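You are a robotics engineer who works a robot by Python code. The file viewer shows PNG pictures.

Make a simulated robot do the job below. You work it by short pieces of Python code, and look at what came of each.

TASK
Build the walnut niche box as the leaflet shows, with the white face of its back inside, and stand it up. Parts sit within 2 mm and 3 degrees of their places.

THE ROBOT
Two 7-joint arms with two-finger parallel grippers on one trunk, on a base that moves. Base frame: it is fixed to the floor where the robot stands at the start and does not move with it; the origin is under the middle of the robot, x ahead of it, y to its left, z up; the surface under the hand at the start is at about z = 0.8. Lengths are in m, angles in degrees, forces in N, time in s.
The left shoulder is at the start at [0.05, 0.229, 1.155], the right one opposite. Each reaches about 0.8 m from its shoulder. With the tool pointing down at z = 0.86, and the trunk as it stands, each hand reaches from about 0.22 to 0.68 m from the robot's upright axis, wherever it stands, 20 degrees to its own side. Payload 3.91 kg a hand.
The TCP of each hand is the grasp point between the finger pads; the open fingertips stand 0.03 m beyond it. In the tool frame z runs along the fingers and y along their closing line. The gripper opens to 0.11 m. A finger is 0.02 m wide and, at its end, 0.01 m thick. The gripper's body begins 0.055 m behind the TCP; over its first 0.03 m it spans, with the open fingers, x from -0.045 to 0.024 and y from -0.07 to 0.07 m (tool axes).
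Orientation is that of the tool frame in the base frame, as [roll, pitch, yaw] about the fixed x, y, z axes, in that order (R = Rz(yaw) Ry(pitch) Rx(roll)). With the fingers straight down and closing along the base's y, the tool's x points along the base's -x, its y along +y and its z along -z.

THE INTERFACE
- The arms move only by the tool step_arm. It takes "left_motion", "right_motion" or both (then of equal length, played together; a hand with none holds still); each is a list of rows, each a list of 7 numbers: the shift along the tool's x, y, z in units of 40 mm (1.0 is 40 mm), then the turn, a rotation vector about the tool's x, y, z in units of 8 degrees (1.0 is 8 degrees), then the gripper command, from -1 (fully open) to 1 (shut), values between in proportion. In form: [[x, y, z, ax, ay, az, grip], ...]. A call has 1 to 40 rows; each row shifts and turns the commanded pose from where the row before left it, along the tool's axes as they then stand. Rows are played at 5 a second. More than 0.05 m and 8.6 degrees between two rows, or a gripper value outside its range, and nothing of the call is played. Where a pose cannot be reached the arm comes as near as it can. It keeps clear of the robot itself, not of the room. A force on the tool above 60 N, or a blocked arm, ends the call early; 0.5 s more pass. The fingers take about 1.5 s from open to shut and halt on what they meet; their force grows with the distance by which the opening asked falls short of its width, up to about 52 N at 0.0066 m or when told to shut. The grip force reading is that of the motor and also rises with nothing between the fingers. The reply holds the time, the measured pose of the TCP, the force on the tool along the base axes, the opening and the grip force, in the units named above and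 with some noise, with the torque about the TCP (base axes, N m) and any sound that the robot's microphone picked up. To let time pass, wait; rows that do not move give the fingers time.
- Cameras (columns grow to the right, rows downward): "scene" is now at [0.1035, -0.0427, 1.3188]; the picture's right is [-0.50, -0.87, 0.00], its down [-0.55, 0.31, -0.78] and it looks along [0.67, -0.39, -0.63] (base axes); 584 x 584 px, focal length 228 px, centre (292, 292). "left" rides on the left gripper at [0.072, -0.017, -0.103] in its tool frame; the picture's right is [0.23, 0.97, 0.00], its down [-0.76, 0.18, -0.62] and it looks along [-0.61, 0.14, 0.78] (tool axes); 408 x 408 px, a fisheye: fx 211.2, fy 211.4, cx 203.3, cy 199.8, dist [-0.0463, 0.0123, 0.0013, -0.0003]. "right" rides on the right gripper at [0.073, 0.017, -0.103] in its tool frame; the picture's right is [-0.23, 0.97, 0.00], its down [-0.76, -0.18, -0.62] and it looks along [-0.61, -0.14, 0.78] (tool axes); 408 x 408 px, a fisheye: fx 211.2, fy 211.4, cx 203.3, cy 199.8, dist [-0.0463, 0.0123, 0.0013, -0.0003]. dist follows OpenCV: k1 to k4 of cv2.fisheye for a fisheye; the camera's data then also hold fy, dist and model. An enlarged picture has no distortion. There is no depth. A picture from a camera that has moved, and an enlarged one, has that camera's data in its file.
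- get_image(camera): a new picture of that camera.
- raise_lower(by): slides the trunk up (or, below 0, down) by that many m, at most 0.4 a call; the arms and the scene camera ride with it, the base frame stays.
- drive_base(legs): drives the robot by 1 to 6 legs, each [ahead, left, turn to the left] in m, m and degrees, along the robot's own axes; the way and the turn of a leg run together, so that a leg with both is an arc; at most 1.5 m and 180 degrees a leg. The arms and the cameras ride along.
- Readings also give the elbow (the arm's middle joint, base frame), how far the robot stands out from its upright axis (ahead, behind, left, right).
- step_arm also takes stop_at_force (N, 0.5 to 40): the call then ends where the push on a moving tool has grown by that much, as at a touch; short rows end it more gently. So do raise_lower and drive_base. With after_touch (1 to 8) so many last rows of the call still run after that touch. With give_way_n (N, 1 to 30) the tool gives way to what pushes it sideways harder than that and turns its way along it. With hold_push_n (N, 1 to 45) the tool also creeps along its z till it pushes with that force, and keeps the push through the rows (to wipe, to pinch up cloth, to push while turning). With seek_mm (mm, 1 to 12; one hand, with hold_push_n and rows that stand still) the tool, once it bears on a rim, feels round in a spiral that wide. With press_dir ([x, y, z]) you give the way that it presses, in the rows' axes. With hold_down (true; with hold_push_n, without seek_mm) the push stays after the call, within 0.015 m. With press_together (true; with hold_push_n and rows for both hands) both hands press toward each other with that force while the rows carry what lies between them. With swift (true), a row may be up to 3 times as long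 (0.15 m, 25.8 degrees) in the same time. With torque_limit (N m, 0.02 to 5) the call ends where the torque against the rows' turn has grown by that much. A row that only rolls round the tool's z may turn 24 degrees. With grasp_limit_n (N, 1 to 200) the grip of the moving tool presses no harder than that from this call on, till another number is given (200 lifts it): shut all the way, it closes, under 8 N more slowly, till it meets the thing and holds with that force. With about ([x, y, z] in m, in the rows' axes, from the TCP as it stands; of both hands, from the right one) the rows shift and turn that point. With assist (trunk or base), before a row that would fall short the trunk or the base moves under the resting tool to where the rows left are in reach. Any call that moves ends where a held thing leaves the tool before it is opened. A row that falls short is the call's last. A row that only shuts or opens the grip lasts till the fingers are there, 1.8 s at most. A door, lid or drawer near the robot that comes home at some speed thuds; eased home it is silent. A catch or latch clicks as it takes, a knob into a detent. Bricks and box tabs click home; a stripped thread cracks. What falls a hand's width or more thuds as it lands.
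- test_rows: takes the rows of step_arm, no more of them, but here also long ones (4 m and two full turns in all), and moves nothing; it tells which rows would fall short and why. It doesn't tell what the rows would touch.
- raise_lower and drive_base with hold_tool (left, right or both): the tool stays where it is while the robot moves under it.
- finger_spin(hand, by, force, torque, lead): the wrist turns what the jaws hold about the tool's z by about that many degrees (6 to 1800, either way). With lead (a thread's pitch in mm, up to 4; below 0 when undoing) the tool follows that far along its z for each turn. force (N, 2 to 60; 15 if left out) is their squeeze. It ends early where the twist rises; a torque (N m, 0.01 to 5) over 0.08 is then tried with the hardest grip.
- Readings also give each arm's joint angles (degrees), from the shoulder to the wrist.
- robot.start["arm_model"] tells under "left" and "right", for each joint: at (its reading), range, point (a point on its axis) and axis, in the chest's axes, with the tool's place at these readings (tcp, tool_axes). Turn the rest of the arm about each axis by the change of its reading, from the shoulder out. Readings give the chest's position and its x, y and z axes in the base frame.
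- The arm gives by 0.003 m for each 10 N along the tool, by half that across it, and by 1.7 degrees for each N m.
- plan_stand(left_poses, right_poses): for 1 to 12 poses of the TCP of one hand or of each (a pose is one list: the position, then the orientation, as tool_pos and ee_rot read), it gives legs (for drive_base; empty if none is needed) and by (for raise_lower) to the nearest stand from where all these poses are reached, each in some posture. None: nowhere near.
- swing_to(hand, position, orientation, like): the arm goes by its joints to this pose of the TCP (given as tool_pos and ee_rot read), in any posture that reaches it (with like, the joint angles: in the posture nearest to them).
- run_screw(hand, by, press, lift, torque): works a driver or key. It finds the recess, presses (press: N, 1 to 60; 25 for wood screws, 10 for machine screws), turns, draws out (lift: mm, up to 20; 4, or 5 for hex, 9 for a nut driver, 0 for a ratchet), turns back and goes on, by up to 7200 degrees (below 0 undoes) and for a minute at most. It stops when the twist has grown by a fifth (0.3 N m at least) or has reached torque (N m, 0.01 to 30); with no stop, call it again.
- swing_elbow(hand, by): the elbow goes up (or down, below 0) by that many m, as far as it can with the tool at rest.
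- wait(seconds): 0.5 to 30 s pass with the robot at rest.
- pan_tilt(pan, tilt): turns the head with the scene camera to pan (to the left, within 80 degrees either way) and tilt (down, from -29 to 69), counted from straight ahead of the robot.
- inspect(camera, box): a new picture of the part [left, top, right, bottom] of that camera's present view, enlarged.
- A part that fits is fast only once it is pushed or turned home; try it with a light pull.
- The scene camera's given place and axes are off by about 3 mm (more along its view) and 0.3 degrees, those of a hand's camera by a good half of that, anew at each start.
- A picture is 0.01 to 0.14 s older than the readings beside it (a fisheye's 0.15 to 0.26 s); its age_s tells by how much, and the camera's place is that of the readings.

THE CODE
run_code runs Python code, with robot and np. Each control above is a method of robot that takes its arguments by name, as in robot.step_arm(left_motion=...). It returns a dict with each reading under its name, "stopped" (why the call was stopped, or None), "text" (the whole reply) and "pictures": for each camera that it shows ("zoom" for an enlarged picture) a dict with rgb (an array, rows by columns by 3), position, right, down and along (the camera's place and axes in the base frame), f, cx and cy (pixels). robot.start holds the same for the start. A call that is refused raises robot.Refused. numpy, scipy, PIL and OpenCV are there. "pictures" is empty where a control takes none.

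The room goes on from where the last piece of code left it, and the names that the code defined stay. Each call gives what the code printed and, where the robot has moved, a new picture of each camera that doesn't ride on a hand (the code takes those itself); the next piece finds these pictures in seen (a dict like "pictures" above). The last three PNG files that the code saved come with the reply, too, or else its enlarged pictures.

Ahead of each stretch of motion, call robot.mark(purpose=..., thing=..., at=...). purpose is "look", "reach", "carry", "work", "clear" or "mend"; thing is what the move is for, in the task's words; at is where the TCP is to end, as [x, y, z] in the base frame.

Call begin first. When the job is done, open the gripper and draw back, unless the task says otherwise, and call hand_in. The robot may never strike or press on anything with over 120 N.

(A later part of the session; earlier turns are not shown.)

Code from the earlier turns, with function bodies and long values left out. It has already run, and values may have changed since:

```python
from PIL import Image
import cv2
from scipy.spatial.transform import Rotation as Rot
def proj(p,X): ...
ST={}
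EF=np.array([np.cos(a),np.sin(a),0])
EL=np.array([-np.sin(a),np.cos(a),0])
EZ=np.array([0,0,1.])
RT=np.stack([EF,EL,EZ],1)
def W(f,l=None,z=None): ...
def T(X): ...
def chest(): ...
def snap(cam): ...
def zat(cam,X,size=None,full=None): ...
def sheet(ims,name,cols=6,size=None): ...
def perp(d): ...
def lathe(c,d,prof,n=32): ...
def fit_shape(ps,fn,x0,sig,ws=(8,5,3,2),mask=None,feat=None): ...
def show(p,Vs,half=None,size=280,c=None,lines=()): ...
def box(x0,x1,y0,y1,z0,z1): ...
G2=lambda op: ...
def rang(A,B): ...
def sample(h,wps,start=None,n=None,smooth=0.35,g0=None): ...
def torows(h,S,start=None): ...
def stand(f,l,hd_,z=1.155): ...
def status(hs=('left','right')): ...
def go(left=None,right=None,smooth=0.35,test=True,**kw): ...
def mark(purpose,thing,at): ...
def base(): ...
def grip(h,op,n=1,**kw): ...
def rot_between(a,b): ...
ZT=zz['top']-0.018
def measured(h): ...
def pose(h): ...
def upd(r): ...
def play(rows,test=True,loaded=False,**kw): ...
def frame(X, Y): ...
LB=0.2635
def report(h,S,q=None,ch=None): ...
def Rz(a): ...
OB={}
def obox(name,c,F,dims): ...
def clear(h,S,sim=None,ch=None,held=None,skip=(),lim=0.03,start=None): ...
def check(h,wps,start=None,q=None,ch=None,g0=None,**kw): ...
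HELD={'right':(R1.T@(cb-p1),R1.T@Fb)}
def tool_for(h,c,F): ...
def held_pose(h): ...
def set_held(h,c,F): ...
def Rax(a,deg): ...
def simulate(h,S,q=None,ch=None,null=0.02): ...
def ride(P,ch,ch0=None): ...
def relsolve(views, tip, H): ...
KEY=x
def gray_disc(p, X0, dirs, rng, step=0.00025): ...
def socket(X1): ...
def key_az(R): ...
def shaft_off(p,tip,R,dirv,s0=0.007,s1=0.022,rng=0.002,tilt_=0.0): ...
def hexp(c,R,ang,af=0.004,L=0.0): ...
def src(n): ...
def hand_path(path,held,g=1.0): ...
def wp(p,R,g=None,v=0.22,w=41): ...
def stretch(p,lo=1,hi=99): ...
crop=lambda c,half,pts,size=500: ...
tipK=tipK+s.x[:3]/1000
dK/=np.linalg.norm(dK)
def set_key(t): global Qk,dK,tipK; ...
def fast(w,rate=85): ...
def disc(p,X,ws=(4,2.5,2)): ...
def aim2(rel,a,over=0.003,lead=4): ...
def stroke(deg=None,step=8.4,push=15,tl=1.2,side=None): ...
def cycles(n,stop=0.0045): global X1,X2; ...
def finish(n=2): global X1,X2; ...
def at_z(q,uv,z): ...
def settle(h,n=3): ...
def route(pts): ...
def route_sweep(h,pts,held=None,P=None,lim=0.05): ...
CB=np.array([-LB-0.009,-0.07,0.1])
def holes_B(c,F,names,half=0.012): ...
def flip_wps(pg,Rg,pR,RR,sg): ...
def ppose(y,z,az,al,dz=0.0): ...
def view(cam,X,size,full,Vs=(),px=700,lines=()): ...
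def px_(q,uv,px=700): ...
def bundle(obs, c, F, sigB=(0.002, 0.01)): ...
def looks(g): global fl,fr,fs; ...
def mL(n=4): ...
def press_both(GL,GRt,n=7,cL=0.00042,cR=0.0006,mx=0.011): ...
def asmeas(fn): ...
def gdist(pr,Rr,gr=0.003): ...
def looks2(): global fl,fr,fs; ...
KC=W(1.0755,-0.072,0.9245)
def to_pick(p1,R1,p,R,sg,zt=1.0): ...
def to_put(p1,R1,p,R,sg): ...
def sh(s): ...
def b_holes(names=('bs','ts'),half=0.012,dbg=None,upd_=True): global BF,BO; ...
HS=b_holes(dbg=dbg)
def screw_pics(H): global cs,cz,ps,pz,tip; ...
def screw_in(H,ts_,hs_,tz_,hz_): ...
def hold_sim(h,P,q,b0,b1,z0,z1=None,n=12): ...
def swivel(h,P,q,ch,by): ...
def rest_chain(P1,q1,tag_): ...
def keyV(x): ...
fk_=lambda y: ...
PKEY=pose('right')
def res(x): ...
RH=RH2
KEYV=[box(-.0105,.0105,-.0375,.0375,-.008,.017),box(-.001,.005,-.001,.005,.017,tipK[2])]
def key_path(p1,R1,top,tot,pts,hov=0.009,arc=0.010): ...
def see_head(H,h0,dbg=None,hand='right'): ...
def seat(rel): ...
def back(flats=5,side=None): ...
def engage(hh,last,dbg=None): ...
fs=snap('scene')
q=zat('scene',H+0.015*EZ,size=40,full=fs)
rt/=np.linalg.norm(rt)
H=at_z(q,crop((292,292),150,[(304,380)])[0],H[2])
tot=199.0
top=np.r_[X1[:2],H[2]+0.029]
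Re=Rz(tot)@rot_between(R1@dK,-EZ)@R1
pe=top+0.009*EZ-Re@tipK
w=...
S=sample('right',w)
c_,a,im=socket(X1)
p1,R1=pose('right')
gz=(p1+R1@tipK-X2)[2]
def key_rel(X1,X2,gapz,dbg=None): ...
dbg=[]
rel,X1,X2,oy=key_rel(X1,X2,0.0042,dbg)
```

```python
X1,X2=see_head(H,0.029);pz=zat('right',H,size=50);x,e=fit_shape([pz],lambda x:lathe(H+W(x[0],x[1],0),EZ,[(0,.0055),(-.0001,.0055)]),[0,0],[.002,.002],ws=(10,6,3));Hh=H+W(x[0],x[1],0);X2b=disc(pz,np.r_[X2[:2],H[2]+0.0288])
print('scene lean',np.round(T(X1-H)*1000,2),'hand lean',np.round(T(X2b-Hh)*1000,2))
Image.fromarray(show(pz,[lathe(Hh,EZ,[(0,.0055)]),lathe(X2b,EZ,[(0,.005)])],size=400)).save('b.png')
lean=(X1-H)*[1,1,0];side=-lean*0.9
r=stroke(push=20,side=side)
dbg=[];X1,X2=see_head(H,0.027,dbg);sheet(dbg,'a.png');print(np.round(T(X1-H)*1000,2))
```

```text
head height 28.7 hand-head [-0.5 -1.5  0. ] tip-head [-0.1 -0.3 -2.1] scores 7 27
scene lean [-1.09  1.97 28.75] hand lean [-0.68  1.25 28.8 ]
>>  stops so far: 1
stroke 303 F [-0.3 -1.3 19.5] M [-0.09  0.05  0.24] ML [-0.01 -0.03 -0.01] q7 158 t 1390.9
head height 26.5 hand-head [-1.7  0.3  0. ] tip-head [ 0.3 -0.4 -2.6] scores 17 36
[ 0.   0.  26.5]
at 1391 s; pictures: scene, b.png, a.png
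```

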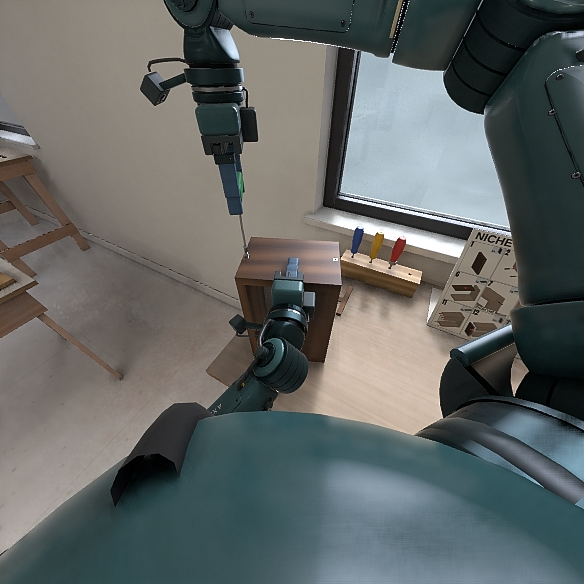

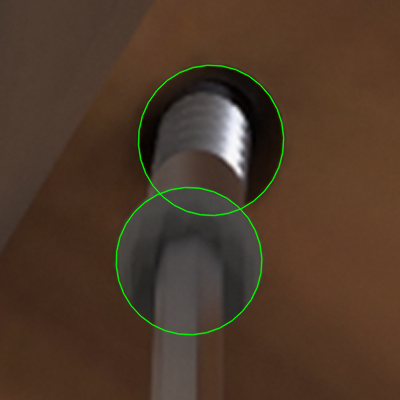

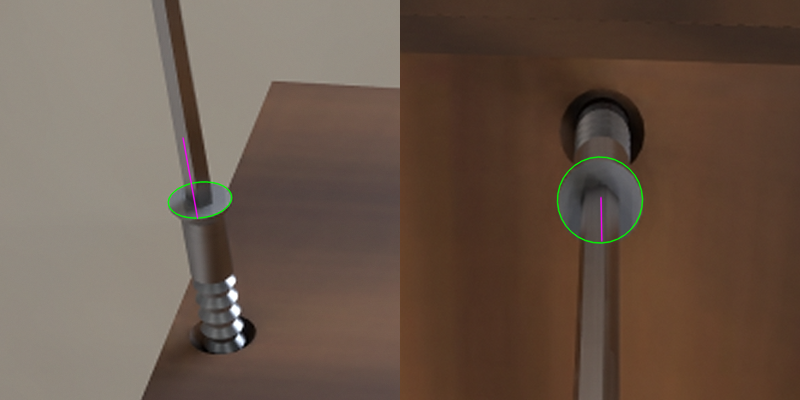

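```python
dbg=cycles(3);sheet(dbg,'a.png',size=250,cols=6);status(['right'])
```

```text
>>  stops so far: 1
head height 26.2 hand-head [-1.5 -1.5  0. ] tip-head [1.1 0.8 2.1] scores 19 20
head-view off 0.05, rel [1.12 0.8  1.7 ] res [ 0.8 -0.1 -1.  -0.5]
>>  stops so far: 1
sunk 2.7 twist 0.22
>>  stops so far: 1
stroke 285 F [-0.5  1.  14.1] M [0.04 0.12 0.34] ML [-0.04 -0.01  0.05] q7 151 t 1400.2
head height 23.6 hand-head [-2.  -0.3  0. ] tip-head [ 0.4 -0.6 -3.9] scores 19 41
>>  stops so far: 1
head height 23.9 hand-head [-1.8 -1.3  0. ] tip-head [ 0.5 -0.7  3.9] scores 32 27
head-view off 0.10, rel [ 0.56 -0.45  4.12] res [-2.1  0.2  2.8  1.4]
>>  stops so far: 1
sunk 2.4 twist 0.33
>>  stops so far: 1
stroke 286 F [ 1.7 -1.  14. ] M [-0.2  -0.24  0.44] ML [ 0.   -0.05 -0.09] q7 152 t 1409.6
head height 21.3 hand-head [-1.   0.3  0. ] tip-head [ 0.3 -0.6 -3.6] scores 21 38
>>  stops so far: 1
head height 21.3 hand-head [-1.  -1.2  0. ] tip-head [-0.3  0.3  3.3] scores 29 26
head-view off -0.85, rel [-0.42  0.35  3.21] res [-1.3  0.1  1.7  0.8]
>>  stops so far: 1
sunk 3.6 twist 0.42
>>  stops so far: 1
stroke 286 F [-0.6 -0.9 13. ] M [-0.17  0.01  0.48] ML [-0.01 -0.04 -0.04] q7 151 t 1418.9
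head height 18.7 hand-head [-1.8  0.   0. ] tip-head [ 0.4 -0.9 -3.8] scores 23 39
right T [ 655.3  264.9 1236.9] z [-0.006 -0.015 -1.   ] x [-0.59   0.807 -0.009] F [-0.6 -0.9 13. ] M [-0.17  0.01  0.48] w 0.0751 gf 51.9 q [134, 16, -123, 76, 136, -87, 151] el [ 0.68 -0.03  1.43]
at 1419 s; pictures: scene, a.png
```

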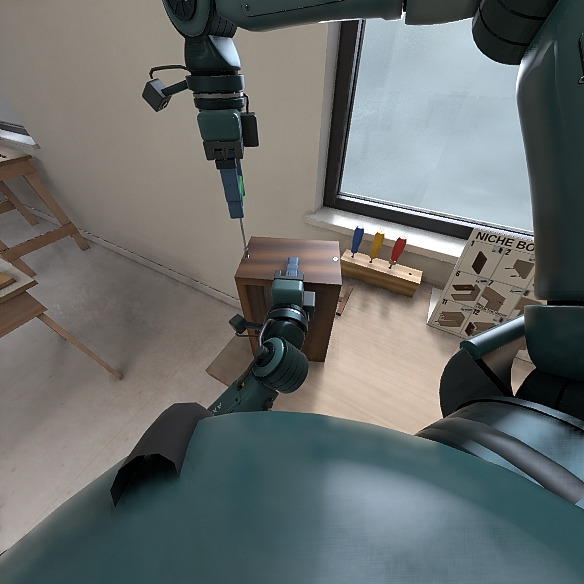

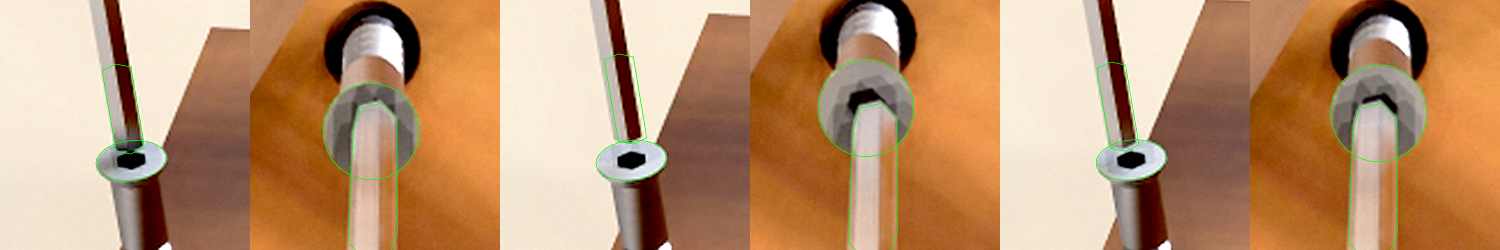

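```python
dbg=cycles(6);d_=[];X1,X2=see_head(H,(X1-H)[2],d_);sheet(d_,'a.png',size=350);status(['right'])
```

```text
>>  stops so far: 1
head height 18.7 hand-head [-1.7 -0.7  0. ] tip-head [-0.4 -0.1  2.3] scores 24 29
head-view off -0.15, rel [-0.34 -0.17  2.19] res [-0.5  0.   0.7  0.3]
>>  stops so far: 1
sunk 1.9 twist 0.44
>>  stops so far: 1
stroke 286 F [-0.4 -1.2 11.5] M [-0.16  0.07  0.59] ML [-0.03 -0.03 -0.05] q7 151 t 1428.2
head height 16.4 hand-head [-1.2 -1.   0. ] tip-head [ 0.2 -0.5 -2.9] scores 22 42
>>  stops so far: 1
head height 16.4 hand-head [-1.  -0.7  0. ] tip-head [0.1 0.2 1.8] scores 25 24
head-view off -0.35, rel [0.29 0.41 2.19] res [-0.5  0.   0.7  0.3]
>>  stops so far: 1
sunk 1.9 twist 0.56
>>  stops so far: 1
stroke 286 F [ 0.1 -1.3 13.5] M [-0.12 -0.11  0.65] ML [ 0.   -0.03 -0.06] q7 152 t 1437.6
head height 13.8 hand-head [-1.2  0.   0. ] tip-head [ 0.4 -0.9 -3.7] scores 24 42
>>  stops so far: 1
head height 13.8 hand-head [-1.  -1.5  0. ] tip-head [-0.1  0.9  3.9] scores 29 27
head-view off -0.60, rel [0.02 0.7  3.32] res [ 0. -0. -0. -0.]
>>  stops so far: 1
sunk 3.2 twist 0.65
>>  stops so far: 1
stroke 287 F [ 0.5 -0.8 12.9] M [-0.15 -0.11  0.72] ML [-0.01 -0.05 -0.08] q7 152 t 1447.1
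head height 11.4 hand-head [-1.5 -0.7  0. ] tip-head [ 0.5 -0.6 -3.4] scores 26 43
>>  stops so far: 1
head height 11.2 hand-head [-0.7 -1.5  0. ] tip-head [ 0.4 -0.5  2.2] scores 27 25
head-view off 0.80, rel [ 0.47 -0.66  2.01] res [-0.  0.  0.  0.]
>>  stops so far: 1
sunk 2.9 twist 0.75
>>  stops so far: 1
stroke 286 F [ 0.5 -1.2 14.3] M [-0.2   0.03  0.8 ] ML [ 0.    0.02 -0.12] q7 150 t 1457.3
head height 8.8 hand-head [-1.5 -0.3  0. ] tip-head [ 0.3 -0.9 -3.7] scores 31 37
>>  stops so far: 1
head height 8.8 hand-head [-1.5 -1.   0. ] tip-head [0.4 0.5 4.2] scores 40 26
head-view off 0.10, rel [0.44 0.17 3.58] res [ 0.1 -0.  -0.2 -0.1]
>>  stops so far: 1
sunk 3.0 twist 0.80
>>  stops so far: 1
stroke 286 F [ 0.5 -0.8 14.6] M [-0.1  -0.06  0.91] ML [ 0.01 -0.02 -0.13] q7 152 t 1467.0
head height 6.2 hand-head [-2.5 -0.5  0. ] tip-head [ 0.5 -0.7 -3.4] scores 38 45
>>  stops so far: 1
head height 6.2 hand-head [-1.5 -0.7  0. ] tip-head [-1.4 -0.1  2.3] scores 38 27
head-view off -1.35, rel [-1.32  0.21  2.77] res [-2.   0.1  2.6  1.3]
>>  stops so far: 1
sunk 2.2 twist 0.92
>>  stops so far: 1
stroke 287 F [-0.  -1.7 15.6] M [-0.21  0.    0.95] ML [ 0.01 -0.04 -0.12] q7 152 t 1477.4
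head height 3.9 hand-head [-1.8 -0.3  0. ] tip-head [ 0.5 -0.8 -4. ] scores 39 41
head height 3.9 hand-head [-1.8 -0.3  0. ] tip-head [ 0.5 -0.8 -4. ] scores 39 39
right T [ 655.4  264.9 1221.9] z [-0.004 -0.019 -1.   ] x [-0.602  0.799 -0.012] F [-0.  -1.7 15.6] M [-0.21  0.    0.95] w 0.0751 gf 52.1 q [132, 16, -122, 78, 133, -86, 152] el [ 0.69 -0.03  1.43]
at 1477 s; pictures: scene, a.png
```

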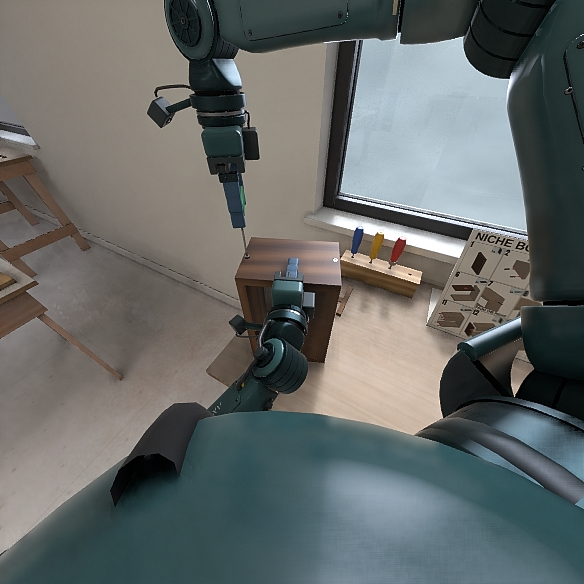

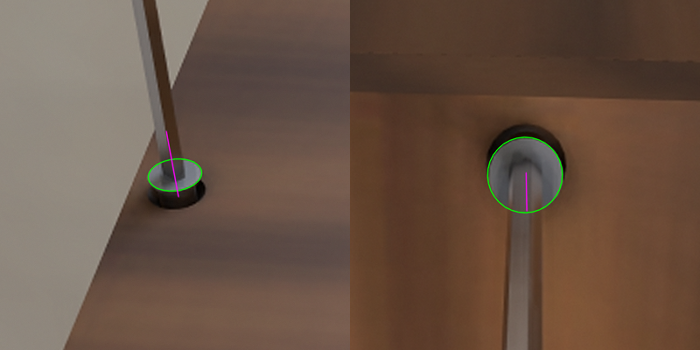

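```python
print(finish());d_=[];X1,X2=see_head(H,0,d_);d_.append(cv2.resize(zat('scene',H,size=24)['rgb'],(400,400)));sheet(d_,'a.png',size=400);status()
```

```text
>>  stops so far: 1
head height 3.9 hand-head [-0.5 -1.   0. ] tip-head [-0.8 -0.2  4. ] scores 45 27
head-view off -0.45, rel [-0.95 -0.36  3.89] res [-1.2  0.1  1.6  0.8]
>>  stops so far: 1
sunk 3.7 twist 0.94
twist before 0.94
>>  stops so far: 1
stroke 287 F [-0.  -1.1 11.6] M [-0.15 -0.07  1.05] ML [ 0.05 -0.02 -0.18] q7 154 t 1488.2
head height 1.3 hand-head [-1.5  0.3  0. ] tip-head [ 0.7 -1.  -4.3] scores 42 44
>>  stops so far: 1
head height 1.3 hand-head [-0.7 -1.5  0. ] tip-head [-0.1 -0.   2.2] scores 46 27
head-view off 0.10, rel [ 0.06 -0.07  1.98] res [ 0.1 -0.  -0.1 -0. ]
>>  stops so far: 1
sunk 2.4 twist 1.03
twist before 1.03
>>  stops so far: 1 | stopped in row 25 (right hand): the torque grew by the amount asked; the commanded pose is now the measured one
stroke 287 F [-0.8 -1.4 -0.5] M [-0.08  0.05 -0.05] ML [ 0.04 -0.01 -0.17] q7 47 t 1501.0
head height 0.0 hand-head [-1.8 -2.   0. ] tip-head [ 0.4  0.7 -2.1] scores 39 36
True
head height 0.0 hand-head [-1.8 -2.   0. ] tip-head [ 0.4  0.7 -2.1] scores 39 35
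left T [ 662.3  160.9 1090.8] z [0.909 0.416 0.001] x [-0.416  0.909  0.001] F [-2.2 -0.2 -2.5] M [ 0.04 -0.01 -0.17] w 0.018 gf 51.9 q [23, -4, -67, 109, -44, -56, -37] el [0.24 0.2  0.95]
right T [ 654.9  264.7 1219.9] z [ 0.022  0.003 -1.   ] x [-0.457 -0.889 -0.013] F [-0.8 -1.4 -0.5] M [-0.08  0.05 -0.05] w 0.0751 gf 52.2 q [113, 23, -92, 81, 109, -100, 47] el [ 0.74 -0.02  1.35]
at 1501 s; pictures: scene, a.png
```

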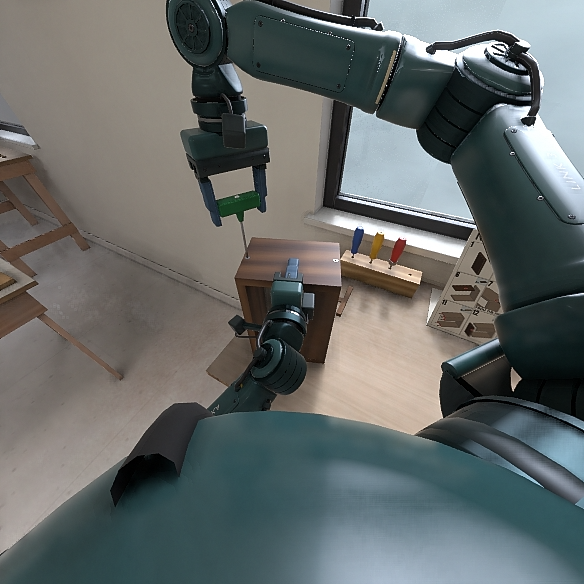

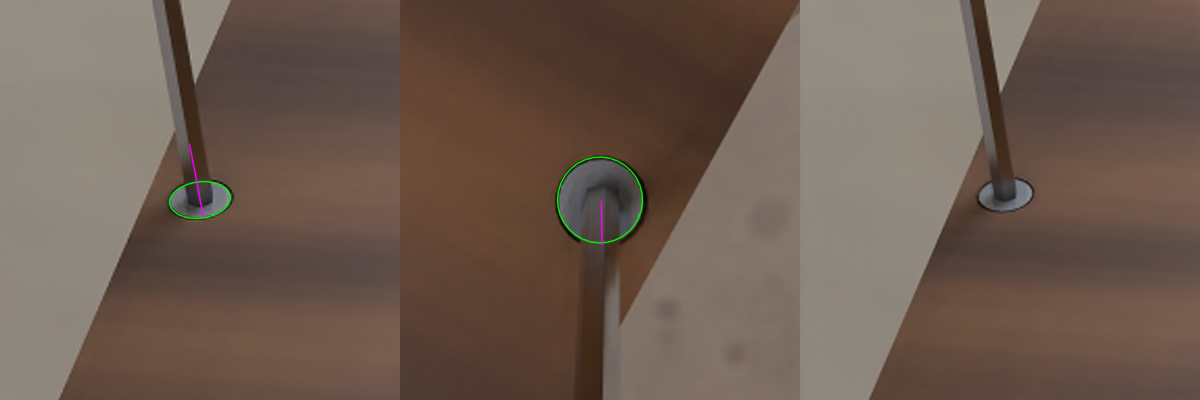

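```python
OB.pop('s_bs',None);p1,R1=pose('right');tot=-((key_az(R1)-90)%360);print(key_az(R1),tot)
Re=Rz(tot)@rot_between(R1@dK,-EZ)@R1;pe=RH+0.011*EZ-Re@tipK
w=[wp(p1+0.022*EZ,R1,v=0.06)]+fast([wp(W(*X),Rz(tot*s)@R1,v=0.2) for X,s in(((0.80,0.19,1.245),0.25),((0.91,0.06,1.185),0.55),((0.97,-0.02,1.115),0.8),((1.03,-0.078,1.048),0.97))]+[wp(pe+0.012*EZ,Re,v=0.12),wp(pe,Re,v=0.06)],42)
s=check('right',w,held=KEYV,lim=0.035);print(np.round(s['q'][::3]).astype(int).tolist());assert s['err']<0.001
mark('carry','hex key',RH-0.064*EZ-Re@tipK)
go(right=w,loaded=True);upd(robot.wait(seconds=0.6));settle('right');status(['right']);print('off',np.round(T(pose('right')[0]-pe)*1000,1))
p1,R1=pose('right');tip=p1+R1@tipK;ps=zat('scene',RH,size=40);pz=zat('right',RH,size=60);cs=proj(ps,RH)[0];cz=proj(pz,RH)[0]
sheet([show(q,[hexp(tip,R1@Qk,0,L=0.02),lathe(RH,EZ,[(0,.005)])],half=hf,size=500,c=c) for q,hf,c in((ps,100,cs),(pz,70,cz))],'a.png')
```

```text
-117.20430167746753 -152.79569832253247
right n 25 err 0.0 margin 12 elbow z min 1.23 q end [89, 53, -107, 25, 105, -84, 111]
right clear: held-xB 1@0, held-rack 11@24, held-xbot 19@0, held-xback 35@5
[[114, 23, -92, 80, 109, -100, 47], [117, 27, -95, 79, 111, -102, 51], [119, 37, -101, 75, 109, -103, 62], [120, 49, -106, 78, 107, -102, 77], [120, 59, -109, 78, 102, -101, 91], [117, 66, -111, 76, 99, -97, 107], [110, 70, -112, 67, 97, -91, 119], [98, 62, -111, 43, 102, -84, 119], [89, 53, -107, 25, 105, -84, 111]]
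>>  stops so far: 1
right T [1079.4  -66.9 1001.4] z [-0.011 -0.013 -1.   ] x [-0.01   1.    -0.013] F [-0.2  0.2  0.1] M [ 0.   -0.01 -0.02] w 0.0751 gf 52.3 q [90, 53, -109, 24, 107, -83, 111] el [ 0.8  -0.16  1.23]
off [ 0.3  3.6 -2.1]
at 1507 s; pictures: scene, a.png
```

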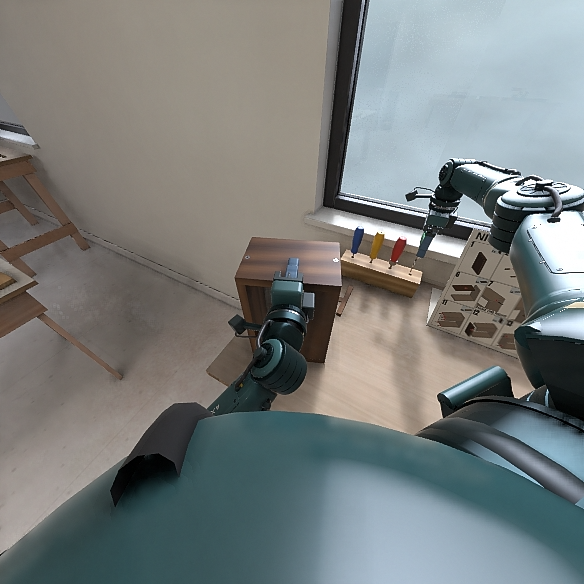

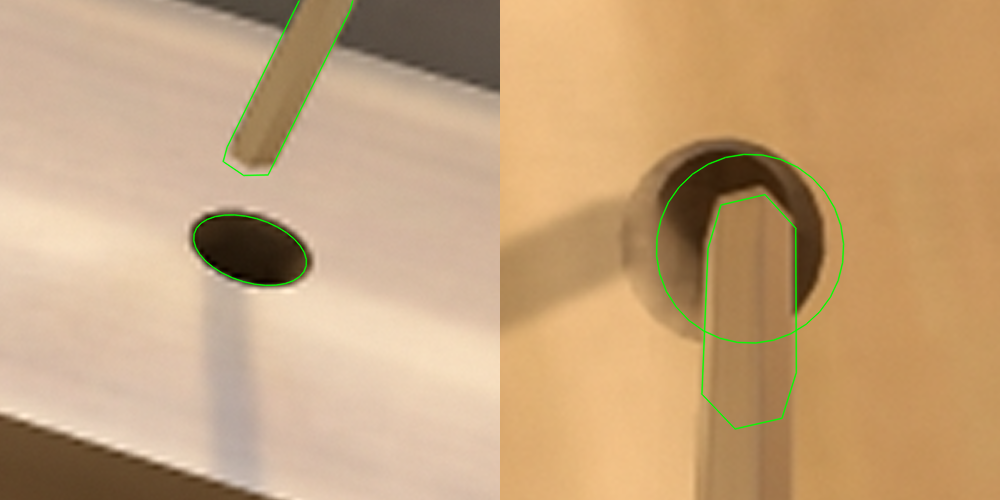

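```python
rel=relsolve([(ps,*crop(cs,100,[(253,151),(251,248)])),(pz,*crop(cz,70,[(247,235),(223,241)]))],tip,RH);print(np.round(T(rel)*1000,1));assert np.linalg.norm(rel[:2])<0.006
pd=tip-rel-Re@tipK
go(right=[wp(pd+0.003*EZ,Re,v=0.03),wp(pd-0.05*EZ,Re,v=0.07)],smooth=0.2,loaded=True);print(np.round(T(ST['right_force']),1))
go(right=[wp(pd-0.068*EZ,Re,v=0.02)],smooth=0,stop_at_force=4,loaded=True);status(['right']);print(np.round(T(measured('right')[0]-pd)*1000,1),np.round(T(PKEY[0]),4))
ps=zat('scene',RH+0.02*EZ,size=60);Image.fromarray(ps['rgb']).save('a.png')
```

```text
residual mm [ 0.16  0.01 -0.06 -0.17]
[1.9 3.3 9.2]
>>  stops so far: 1
[-0.5  0.1 -0.6]
TEST: right hand would fall short: row 1, 5 (row 1: the arm is stretched; short by 0.004 m and 0.0 degrees; the last pose is in reach with the trunk moved by -0.05 m; with assist the robot looks for a place from which the rows are in reach)
Traceback (most recent call last):
  File "code458", line 4, in <module>
    go(right=[wp(pd-0.068*EZ,Re,v=0.02)],smooth=0,stop_at_force=4,loaded=True);status(['right']);print(np.round(T(measured('right')[0]-pd)*1000,1),np.round(T(PKEY[0]),4))
    ~~^^^^^^^^^^^^^^^^^^^^^^^^^^^^^^^^^^^^^^^^^^^^^^^^^^^^^^^^^^^^^^^^^^^^^^^^
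  File "code20", line 62, in go
    return play({h:torows(h,S) for h,S in mk(left,right,smooth).items()},test=test,**kw)
  File "code33", line 62, in play
    if 'every row is in reach' not in t: print('TEST:',t);raise RuntimeError('not in reach')
                                                          ^^^^^^^^^^^^^^^^^^^^^^^^^^^^^^^^^^
RuntimeError: not in reach
at 1509 s; pictures: scene
```

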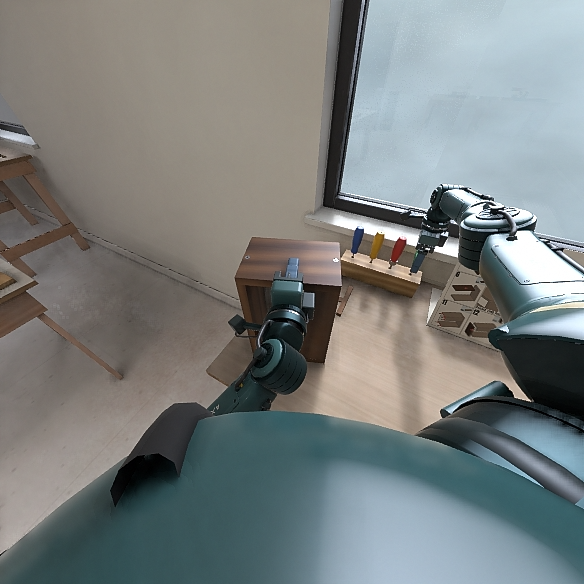

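```python
status(['right']);p1,R1=pose('right');tipn=p1+R1@tipK;R2=Rax(EL,-2.0)@Rax(EF,0.7)@R1;print(np.round(T(R2@dK),3));mid=tipn+0.02*EZ;t_=mid+0.038*(R2@dK);w=[wp(t_-R2@tipK,R2,v=0.02,w=5)]
print(robot.test_rows(right_motion=torows('right',sample('right',w,smooth=0)))['text'],np.round(T(w[0]['p']),4))
go(right=w,smooth=0,stop_at_force=4,loaded=True);status(['right']);print(np.round(T(measured('right')[0]),4),np.round(T(PKEY[0]),4))
```

```text
right T [1078.1  -70.2  942.2] z [-0.016 -0.013 -1.   ] x [ 0.     1.    -0.013] F [-0.5  0.1 -0.6] M [ 0.04 -0.01  0.01] w 0.0751 gf 51.7 q [79, 47, -104, 12, 110, -80, 106] el [ 0.79 -0.13  1.19]
[ 0.035  0.012 -0.999]
every row is in reach [ 1.0751 -0.0713  0.9242]
>>  stops so far: 1 | stopped in row 5 (right hand): the force on the tool changed by as much as was asked; the commanded pose now lies on the row's line, as far along as the tool got
right T [1077.5  -72.7  928.9] z [ 0.002  0.    -1.   ] x [0.005 1.    0.   ] F [ 0.  -0.5  0.5] M [-0.06  0.11 -0.01] w 0.0751 gf 51.6 q [80, 50, -113, 18, 117, -75, 108] el [ 0.79 -0.14  1.19]
[ 1.0775 -0.0727  0.9289] [ 1.0765 -0.0748  0.9289]
at 1510 s; pictures: scene
```

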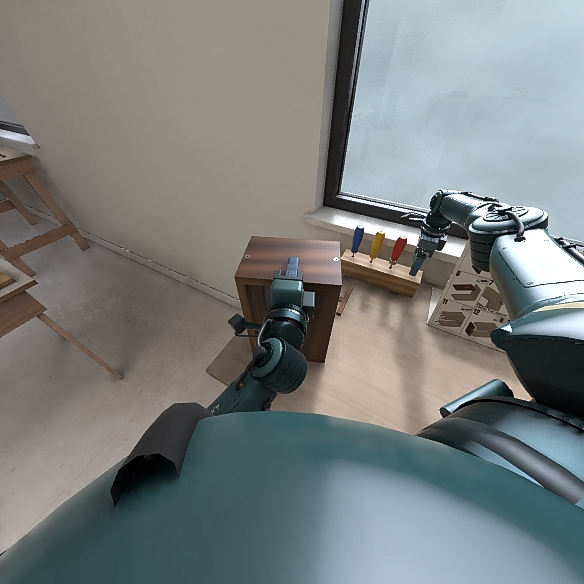

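```python
p1,R1=pose('right');assert p1[2]<0.933
w=[wp(p1+0.06*EZ-0.002*EF,R1,v=0.12),wp(W(1.02,-0.09,1.04),R1),wp(W(0.88,-0.11,1.07),R1,G2(0.06))];obox('key',KC,RT,KEY[4:7]+[0.004,0.006,0])
S=sample('right',w,g0=G2(0.1));s=report('right',S);clear('right',S,s,lim=0.04);print(robot.test_rows(right_motion=torows('right',S))['text'])
mark('clear','hex key',w[-1]['p']);grip('right',0.10);go(right=w,loaded=True);settle('right');status()
fs=snap('scene');ps=zat('scene',KC-0.02*EZ,size=64,full=fs)
cb,Fb=held_pose('left');bo=cb-Fb@CB;print(np.round(T(bo),4),np.round(T(Fb.T),3).tolist())
BOXV=lambda O,F:O+box(-LB-0.018,0.018,-0.14,0,0,0.2)@F.T
pb=zat('scene',bo+Fb@[-0.15,-0.07,0.1],size=190,full=fs)
sheet([cv2.resize(ps['rgb'],(700,700)),show(pb,[BOXV(bo,Fb)],half=pb['rgb'].shape[0]/2,size=700,c=[pb['rgb'].shape[0]/2]*2)],'a.png');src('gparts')
```

```text
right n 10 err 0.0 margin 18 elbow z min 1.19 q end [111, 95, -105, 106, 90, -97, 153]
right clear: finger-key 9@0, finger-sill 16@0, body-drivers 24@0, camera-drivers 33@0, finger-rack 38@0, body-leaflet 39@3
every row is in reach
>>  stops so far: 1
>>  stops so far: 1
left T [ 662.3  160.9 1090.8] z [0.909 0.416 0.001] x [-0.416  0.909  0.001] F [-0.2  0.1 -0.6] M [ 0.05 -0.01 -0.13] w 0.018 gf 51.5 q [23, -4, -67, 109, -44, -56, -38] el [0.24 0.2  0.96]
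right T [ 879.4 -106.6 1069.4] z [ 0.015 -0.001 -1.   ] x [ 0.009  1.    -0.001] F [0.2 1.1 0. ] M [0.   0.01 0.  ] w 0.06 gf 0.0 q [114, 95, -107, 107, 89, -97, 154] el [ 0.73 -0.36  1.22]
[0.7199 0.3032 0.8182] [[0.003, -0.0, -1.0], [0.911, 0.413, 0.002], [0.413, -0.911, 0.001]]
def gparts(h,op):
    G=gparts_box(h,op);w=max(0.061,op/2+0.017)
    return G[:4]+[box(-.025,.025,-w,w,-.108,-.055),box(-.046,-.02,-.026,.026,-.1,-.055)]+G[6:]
at 1514 s; pictures: scene, a.png
```

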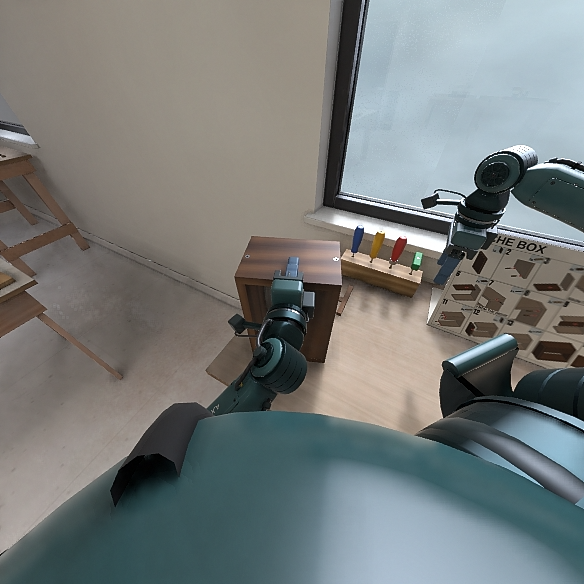

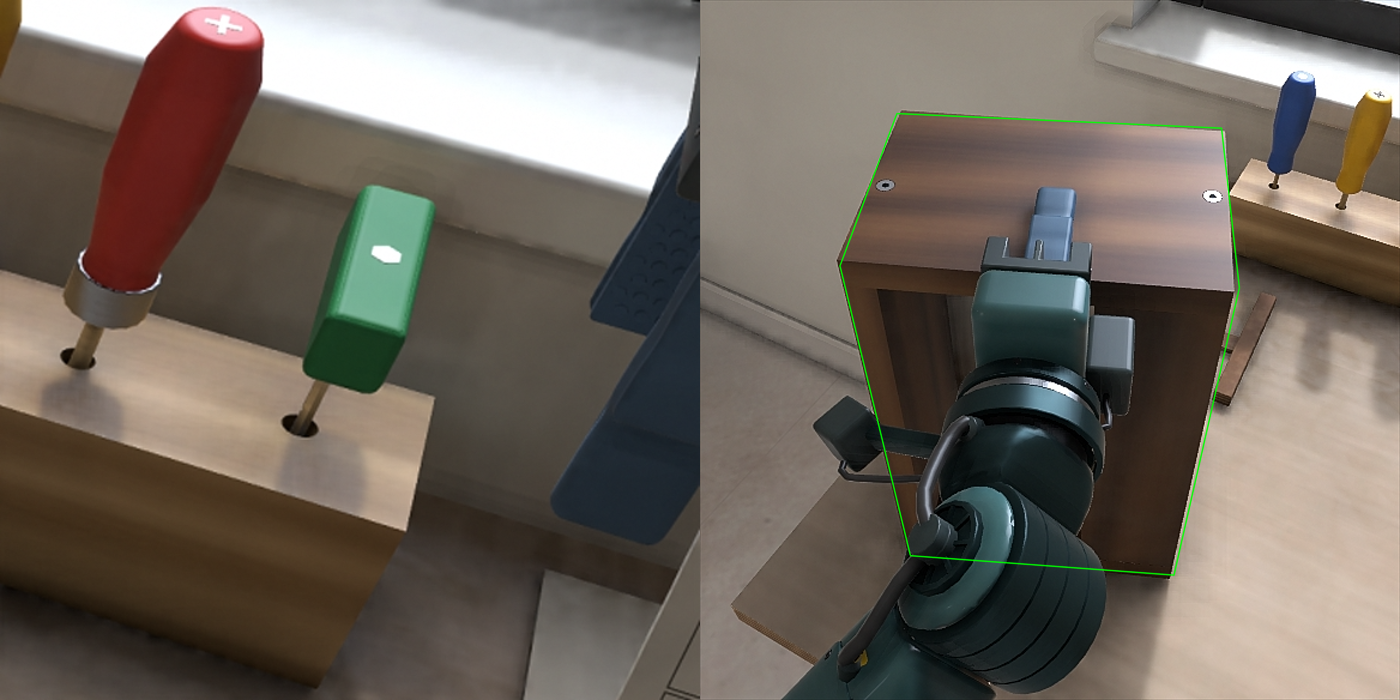

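```python
for n in('xA','xbot','xtop','xrail','xback','xB'): OB.pop(n,None)
pL,RL=pose('left');BO,BF=bo.copy(),frame(-EZ,Fb[:,1]*[1,1,0]);BO[2]=ZT+0.018;set_held('left',BO,BF)
VX=box(-LB-0.018,0.018,-0.14,0,0,0.2);VH=HELD['left'][0]+VX@HELD['left'][1].T
b1=(*base()[0],base()[1]);zt=chest()[0][2];ch0=stand(*b1,z=zt);azY=np.degrees(np.arctan2(*T(BF[:,1])[[1,0]]));print(b1,azY)
def tip_path(O,F,n=26,sink=0.0):
    piv=O+F@[0.018,-0.07,0];out=[]
    for k in range(1,n+1):
        u=k/n;a=90*(0.25*u+0.75*(3*u*u-2*u**3));Rr=Rax(F[:,1],-a);out.append((piv+Rr@(O-piv)-sink*EZ*min(1,4*u),Rr@F))
    return out
for TS in((0.118,-0.178,b1[2]-azY),(0.125,-0.20,b1[2]-azY)):
    c1=stand(*TS,z=zt);P=ride((pL,RL),c1,ch0);O1=P[0]+P[1]@HELD['left'][0];F1=P[1]@HELD['left'][1];path=tip_path(O1,F1);S=hand_path(path,HELD['left']);s=simulate('left',S,None,c1)
    V0=T(O1+VX@F1.T);V1=T(path[-1][0]+VX@path[-1][1].T);print(np.round(TS,3),'start',np.round(V0.min(0),3),np.round(V0.max(0),3),'end',np.round(V1.min(0),3),np.round(V1.max(0),3),'Z axis',np.round(T(path[-1][1][:,2]),2))
    pe_,Re_=S[-1][:2];S2=sample('left',[wp(pe_-0.085*Re_[:,2],Re_),wp(pe_-0.11*Re_[:,2]+0.10*EZ+0.05*EL,Re_)],start=(pe_,Re_),g0=G2(0.045));s2=simulate('left',S2,s['q'][-1],c1);print(sh(s),np.round(s['q'][::5]).astype(int).tolist(),'| out',sh(s2));clear('left',S+S2,dict(q=np.vstack([s['q'],s2['q']])),c1,lim=0.05)
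    route_sweep('left',[TS],held=[VH],P=(pL+0.02*EZ,RL),lim=0.06);route_sweep('right',[TS],lim=0.08)
print(robot.test_rows(left_motion=torows('left',sample('left',[wp(pL+0.025*EZ,RL)])))['text'])
```

```text
(np.float64(0.27527556201726666), np.float64(-0.0588715971931963), 51.0) 24.39083077661606
[ 0.118 -0.178 26.609] start [ 0.532 -0.232  0.8  ] [ 0.672 -0.032  1.099] end [ 0.532 -0.032  0.8  ] [0.672 0.268 1.   ] Z axis [0. 0. 1.]
e0 m18 q2max 31 [18, 31, -35, 79, 17, 11, 19] [[23, -5, -66, 109, -44, -57, -37], [24, 3, -58, 117, -33, -54, -30], [22, 17, -43, 120, -17, -42, -15], [16, 27, -31, 110, -1, -21, 1], [15, 31, -30, 92, 12, 0, 12], [18, 31, -35, 79, 17, 11, 19]] | out e0 m38 q2max 55 [0, 55, -19, 106, 26, 6, 25]
left clear: camera-table 36@25
leg distance 0.445 left clear: held-table 20@0, held-rest 31@0, held-apron 45@0
leg distance 0.445 right clear: all > 80
[ 0.125 -0.2   26.609] start [ 0.539 -0.254  0.8  ] [ 0.679 -0.054  1.099] end [ 0.539 -0.054  0.8  ] [0.679 0.246 1.   ] Z axis [0. 0. 1.]
e0 m18 q2max 31 [18, 31, -35, 79, 17, 11, 19] [[23, -5, -66, 109, -44, -57, -37], [24, 3, -58, 117, -33, -54, -30], [22, 17, -43, 120, -17, -42, -15], [16, 27, -31, 110, -1, -21, 1], [15, 31, -30, 92, 12, 0, 12], [18, 31, -35, 79, 17, 11, 19]] | out e0 m38 q2max 55 [0, 55, -19, 106, 26, 6, 25]
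left clear: camera-table 31@25
leg distance 0.445 left clear: held-table 20@0, held-rest 31@0, held-apron 45@0
leg distance 0.445 right clear: all > 80
every row is in reach
at 1514 s; pictures: scene
```

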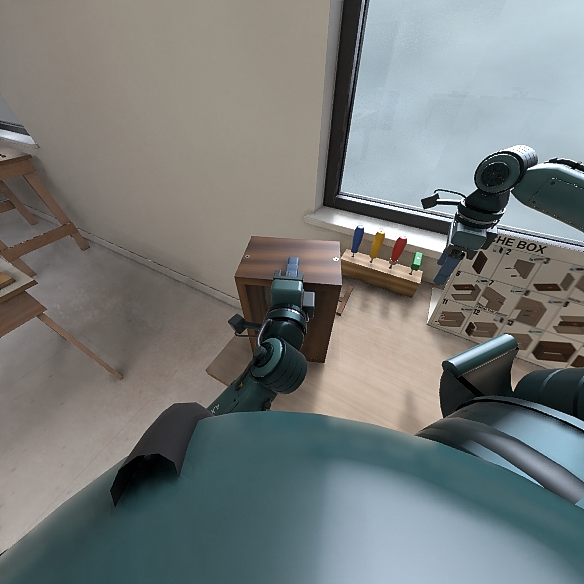

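```python
TS=(0.125,-0.20,b1[2]-azY);c1=stand(*TS,z=zt);mark('carry','niche box',ride((pL,RL),c1,ch0)[0])
go(left=[wp(pL+0.033*EZ,RL,v=0.045)],loaded=True);upd(robot.wait(seconds=0.5));status(['left']);pm,Rm_=measured('left');print(np.round(T(pm-pL)*1000,1),round(rang(Rm_,RL),1))
O_,F_=pm+Rm_@HELD['left'][0],Rm_@HELD['left'][1];pb=zat('scene',O_+F_@[-0.13,-0.07,0.1],size=190)
Image.fromarray(show(pb,[BOXV(O_,F_)],half=pb['rgb'].shape[0]/2,size=700,c=[pb['rgb'].shape[0]/2]*2)).save('a.png');print('lowest',round((BOXV(O_,F_)[:,2].min()-ZT)*1000,1))
```

```text
>>  stops so far: 1
left T [ 662.3  160.9 1123.8] z [0.909 0.416 0.001] x [-0.416  0.909  0.001] F [  0.3  -0.2 -18.8] M [-0.28  0.56  0.02] w 0.018 gf 52.5 q [26, -7, -65, 112, -39, -60, -43] el [0.26 0.2  0.96]
[ 1.2 -0.2 32.3] 1.5
lowest 31.8
at 1516 s; pictures: scene, a.png
```

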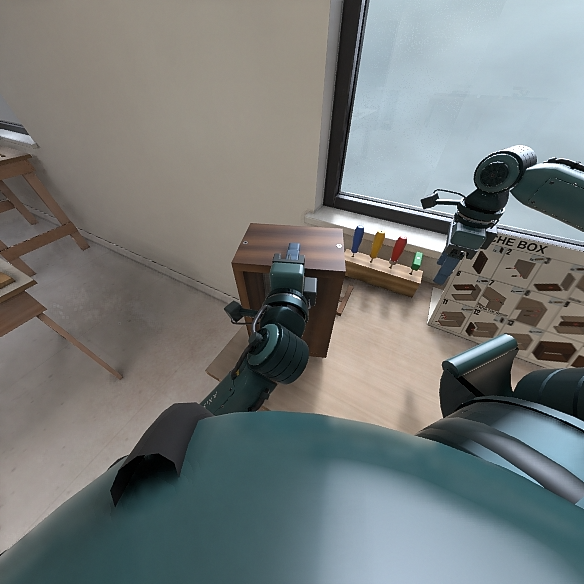

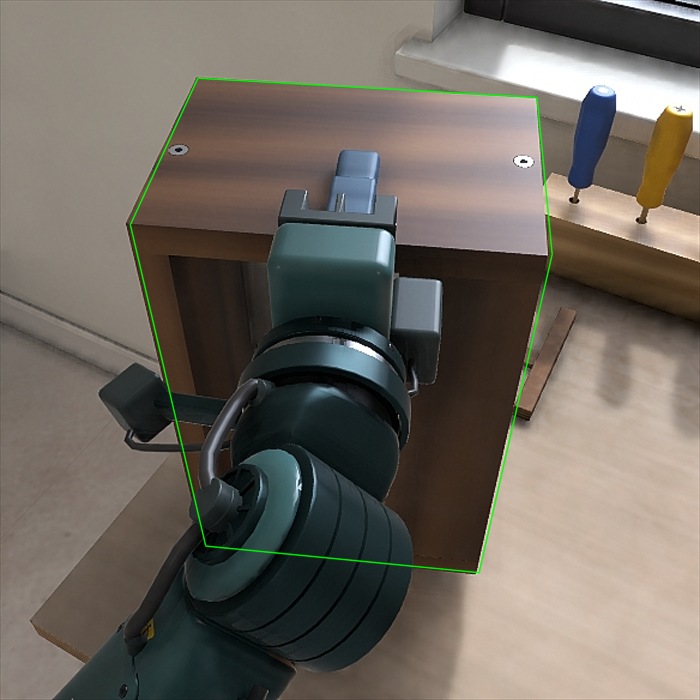

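```python
r=route([TS]);settle('left');settle('right');status()
pm,Rm_=measured('left');O_,F_=pm+Rm_@HELD['left'][0],Rm_@HELD['left'][1];fs=snap('scene');pb=zat('scene',O_+F_@[-0.13,-0.07,0.1],size=190,full=fs)
print('lowest',round((BOXV(O_,F_)[:,2].min()-ZT)*1000,1),np.round(T(BOXV(O_,F_)).min(0),3),np.round(T(BOXV(O_,F_)).max(0),3),np.round(T(F_.T),3).tolist())
Image.fromarray(show(pb,[BOXV(O_,F_)],half=pb['rgb'].shape[0]/2,size=700,c=[pb['rgb'].shape[0]/2]*2)).save('a.png')
pl=zat('scene',W(0.96,-0.47,0.86),size=60,full=fs);Image.fromarray(cv2.resize(pl['rgb'],(800,800),interpolation=cv2.INTER_CUBIC)).save('b.png')
```

```text
>>  stops so far: 1
base [ 0.1198 -0.2041] 27.0 None
left T [ 563.8 -160.2 1121.9] z [ 1.    -0.014 -0.004] x [0.014 1.    0.   ] F [ -1.1  -0.2 -18.5] M [0.   0.68 0.01] w 0.018 gf 51.9 q [26, -7, -65, 112, -39, -60, -43] el [0.21 0.04 0.96]
right T [ 654.6 -492.8 1068.1] z [ 0.01  -0.006 -1.   ] x [ 0.413  0.911 -0.002] F [ 0.4 -0.1  0.1] M [-0.04 -0.05  0.02] w 0.06 gf 0.1 q [114, 95, -107, 107, 89, -97, 154] el [ 0.41 -0.66  1.23]
lowest 30.7 [ 0.532 -0.257  0.831] [ 0.677 -0.054  1.131] [[-0.004, -0.001, -1.0], [1.0, -0.017, -0.004], [-0.017, -1.0, 0.001]]
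at 1530 s; pictures: scene, a.png, b.png
```

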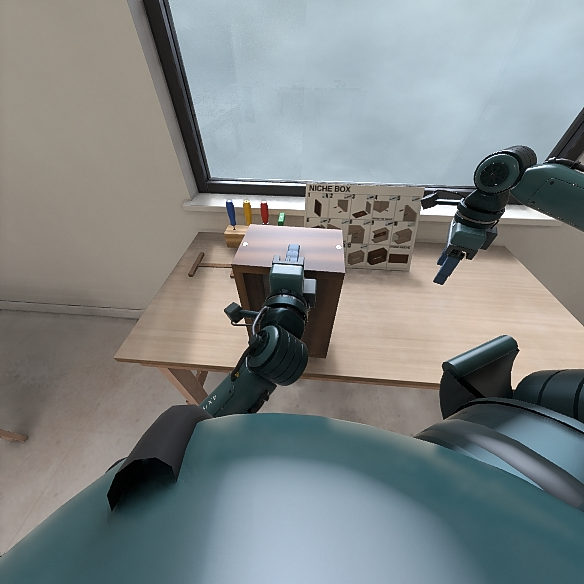

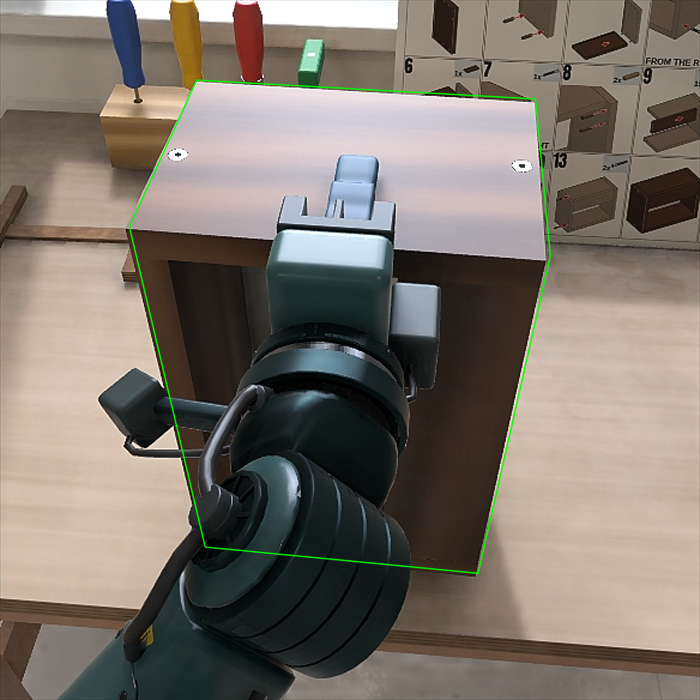

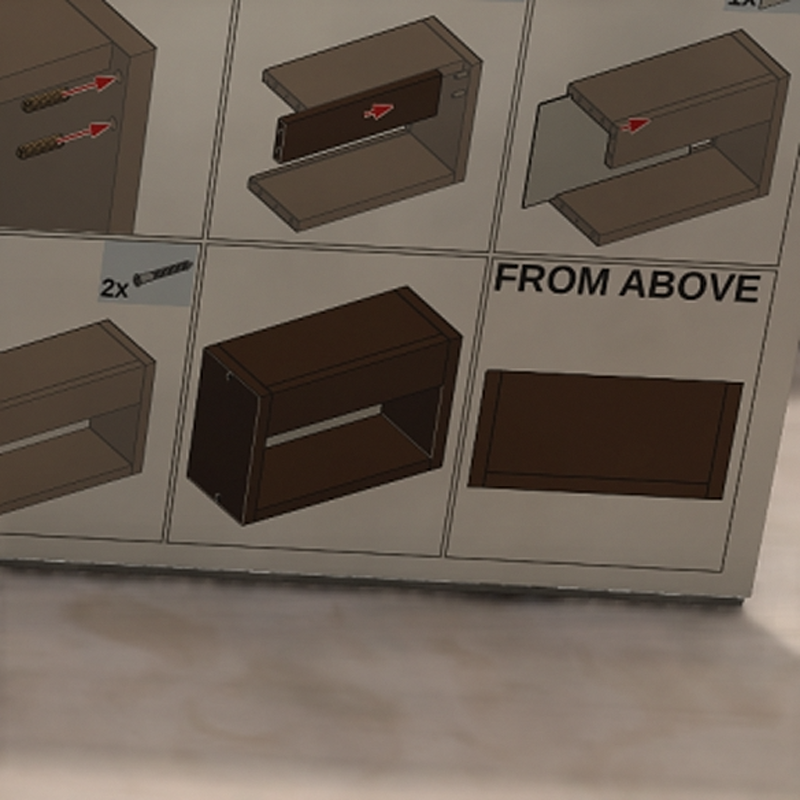

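```python
pc,Rc=pose('left');F1=frame(-EZ,F_[:,1]*[1,1,0]);O1=np.r_[(O_+0.008*EF)[:2],ZT+0.018];pD,RD=tool_for('left',O1,F1)
mark('carry','niche box',pD)
go(left=[wp(pD+0.008*EZ,RD,v=0.05),wp(pD-0.0005*EZ,RD,v=0.02)],smooth=0.2,loaded=True);upd(robot.wait(seconds=0.5));status(['left']);print(np.round(T(mL()-pD)*1000,1))
pb=zat('scene',O1+F1@[-0.13,-0.07,0.1],size=190);Image.fromarray(show(pb,[BOXV(O1,F1)],half=pb['rgb'].shape[0]/2,size=700,c=[pb['rgb'].shape[0]/2]*2)).save('a.png')
path=tip_path(O1,F1,n=30);S=hand_path(path,HELD['left']);s=report('left',S);clear('left',S,s,lim=0.05);print(robot.test_rows(left_motion=torows('left',S))['text'])
```

```text
>>  stops so far: 1
left T [ 570.8 -160.6 1090.3] z [ 1.    -0.014  0.001] x [0.014 1.    0.001] F [ -0.2  -0.7 -15.5] M [ 0.    0.61 -0.01] w 0.018 gf 52.3 q [24, -5, -66, 108, -43, -55, -38] el [0.2  0.04 0.96]
[-1.5  0.2 -0.7]
left n 30 err 0.0 margin 18 elbow z min 0.95 q end [23, 31, -40, 75, 21, 13, 18]
left clear: camera-table 24@29
every row is in reach
at 1532 s; pictures: scene, a.png
```

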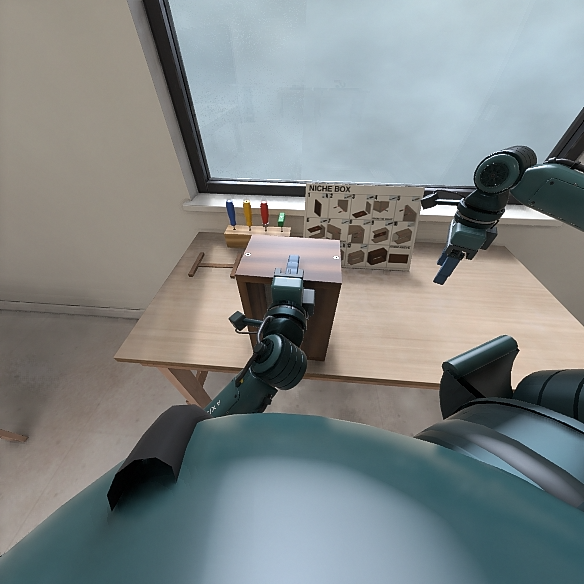

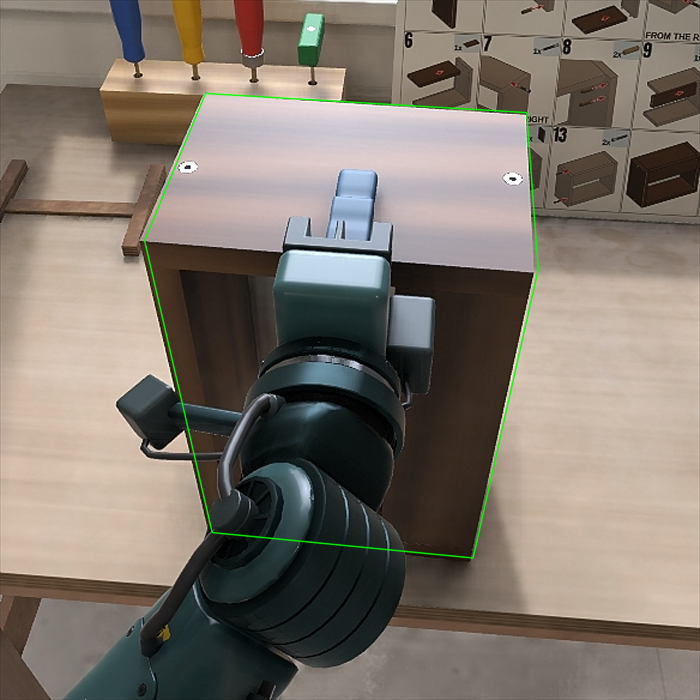

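```python
path=tip_path(O1,F1,n=30,sink=0.004);S=hand_path(path,HELD['left']);O2,F2=tip_path(O1,F1,n=30)[-1];pE,RE=tool_for('left',O2,F2)
mark('carry','niche box',pE);r=play({'left':torows('left',S)},loaded=True);upd(robot.wait(seconds=0.5));status(['left']);pm,Rm_=measured('left');print(np.round(T(mL()-pE)*1000,1),np.round(np.degrees(T(Rot.from_matrix(Rm_@RE.T).as_rotvec())),1))
pb=zat('scene',O2+F2@[-0.13,-0.07,0.1],size=200);Image.fromarray(show(pb,[BOXV(O2,F2)],half=pb['rgb'].shape[0]/2,size=800,c=[pb['rgb'].shape[0]/2]*2)).save('a.png')
```

```text
>>  stops so far: 1
left T [577.6 236.  901.8] z [ 1.    -0.016 -0.004] x [-0.004  0.001 -1.   ] F [-2.9 -0.2  3.1] M [0.   0.   0.37] w 0.018 gf 51.7 q [23, 32, -41, 75, 25, 15, 14] el [0.1  0.21 0.99]
[-2.6 -1.   1.9] [ 0.  -1.   0.2]
at 1539 s; pictures: scene, a.png
```

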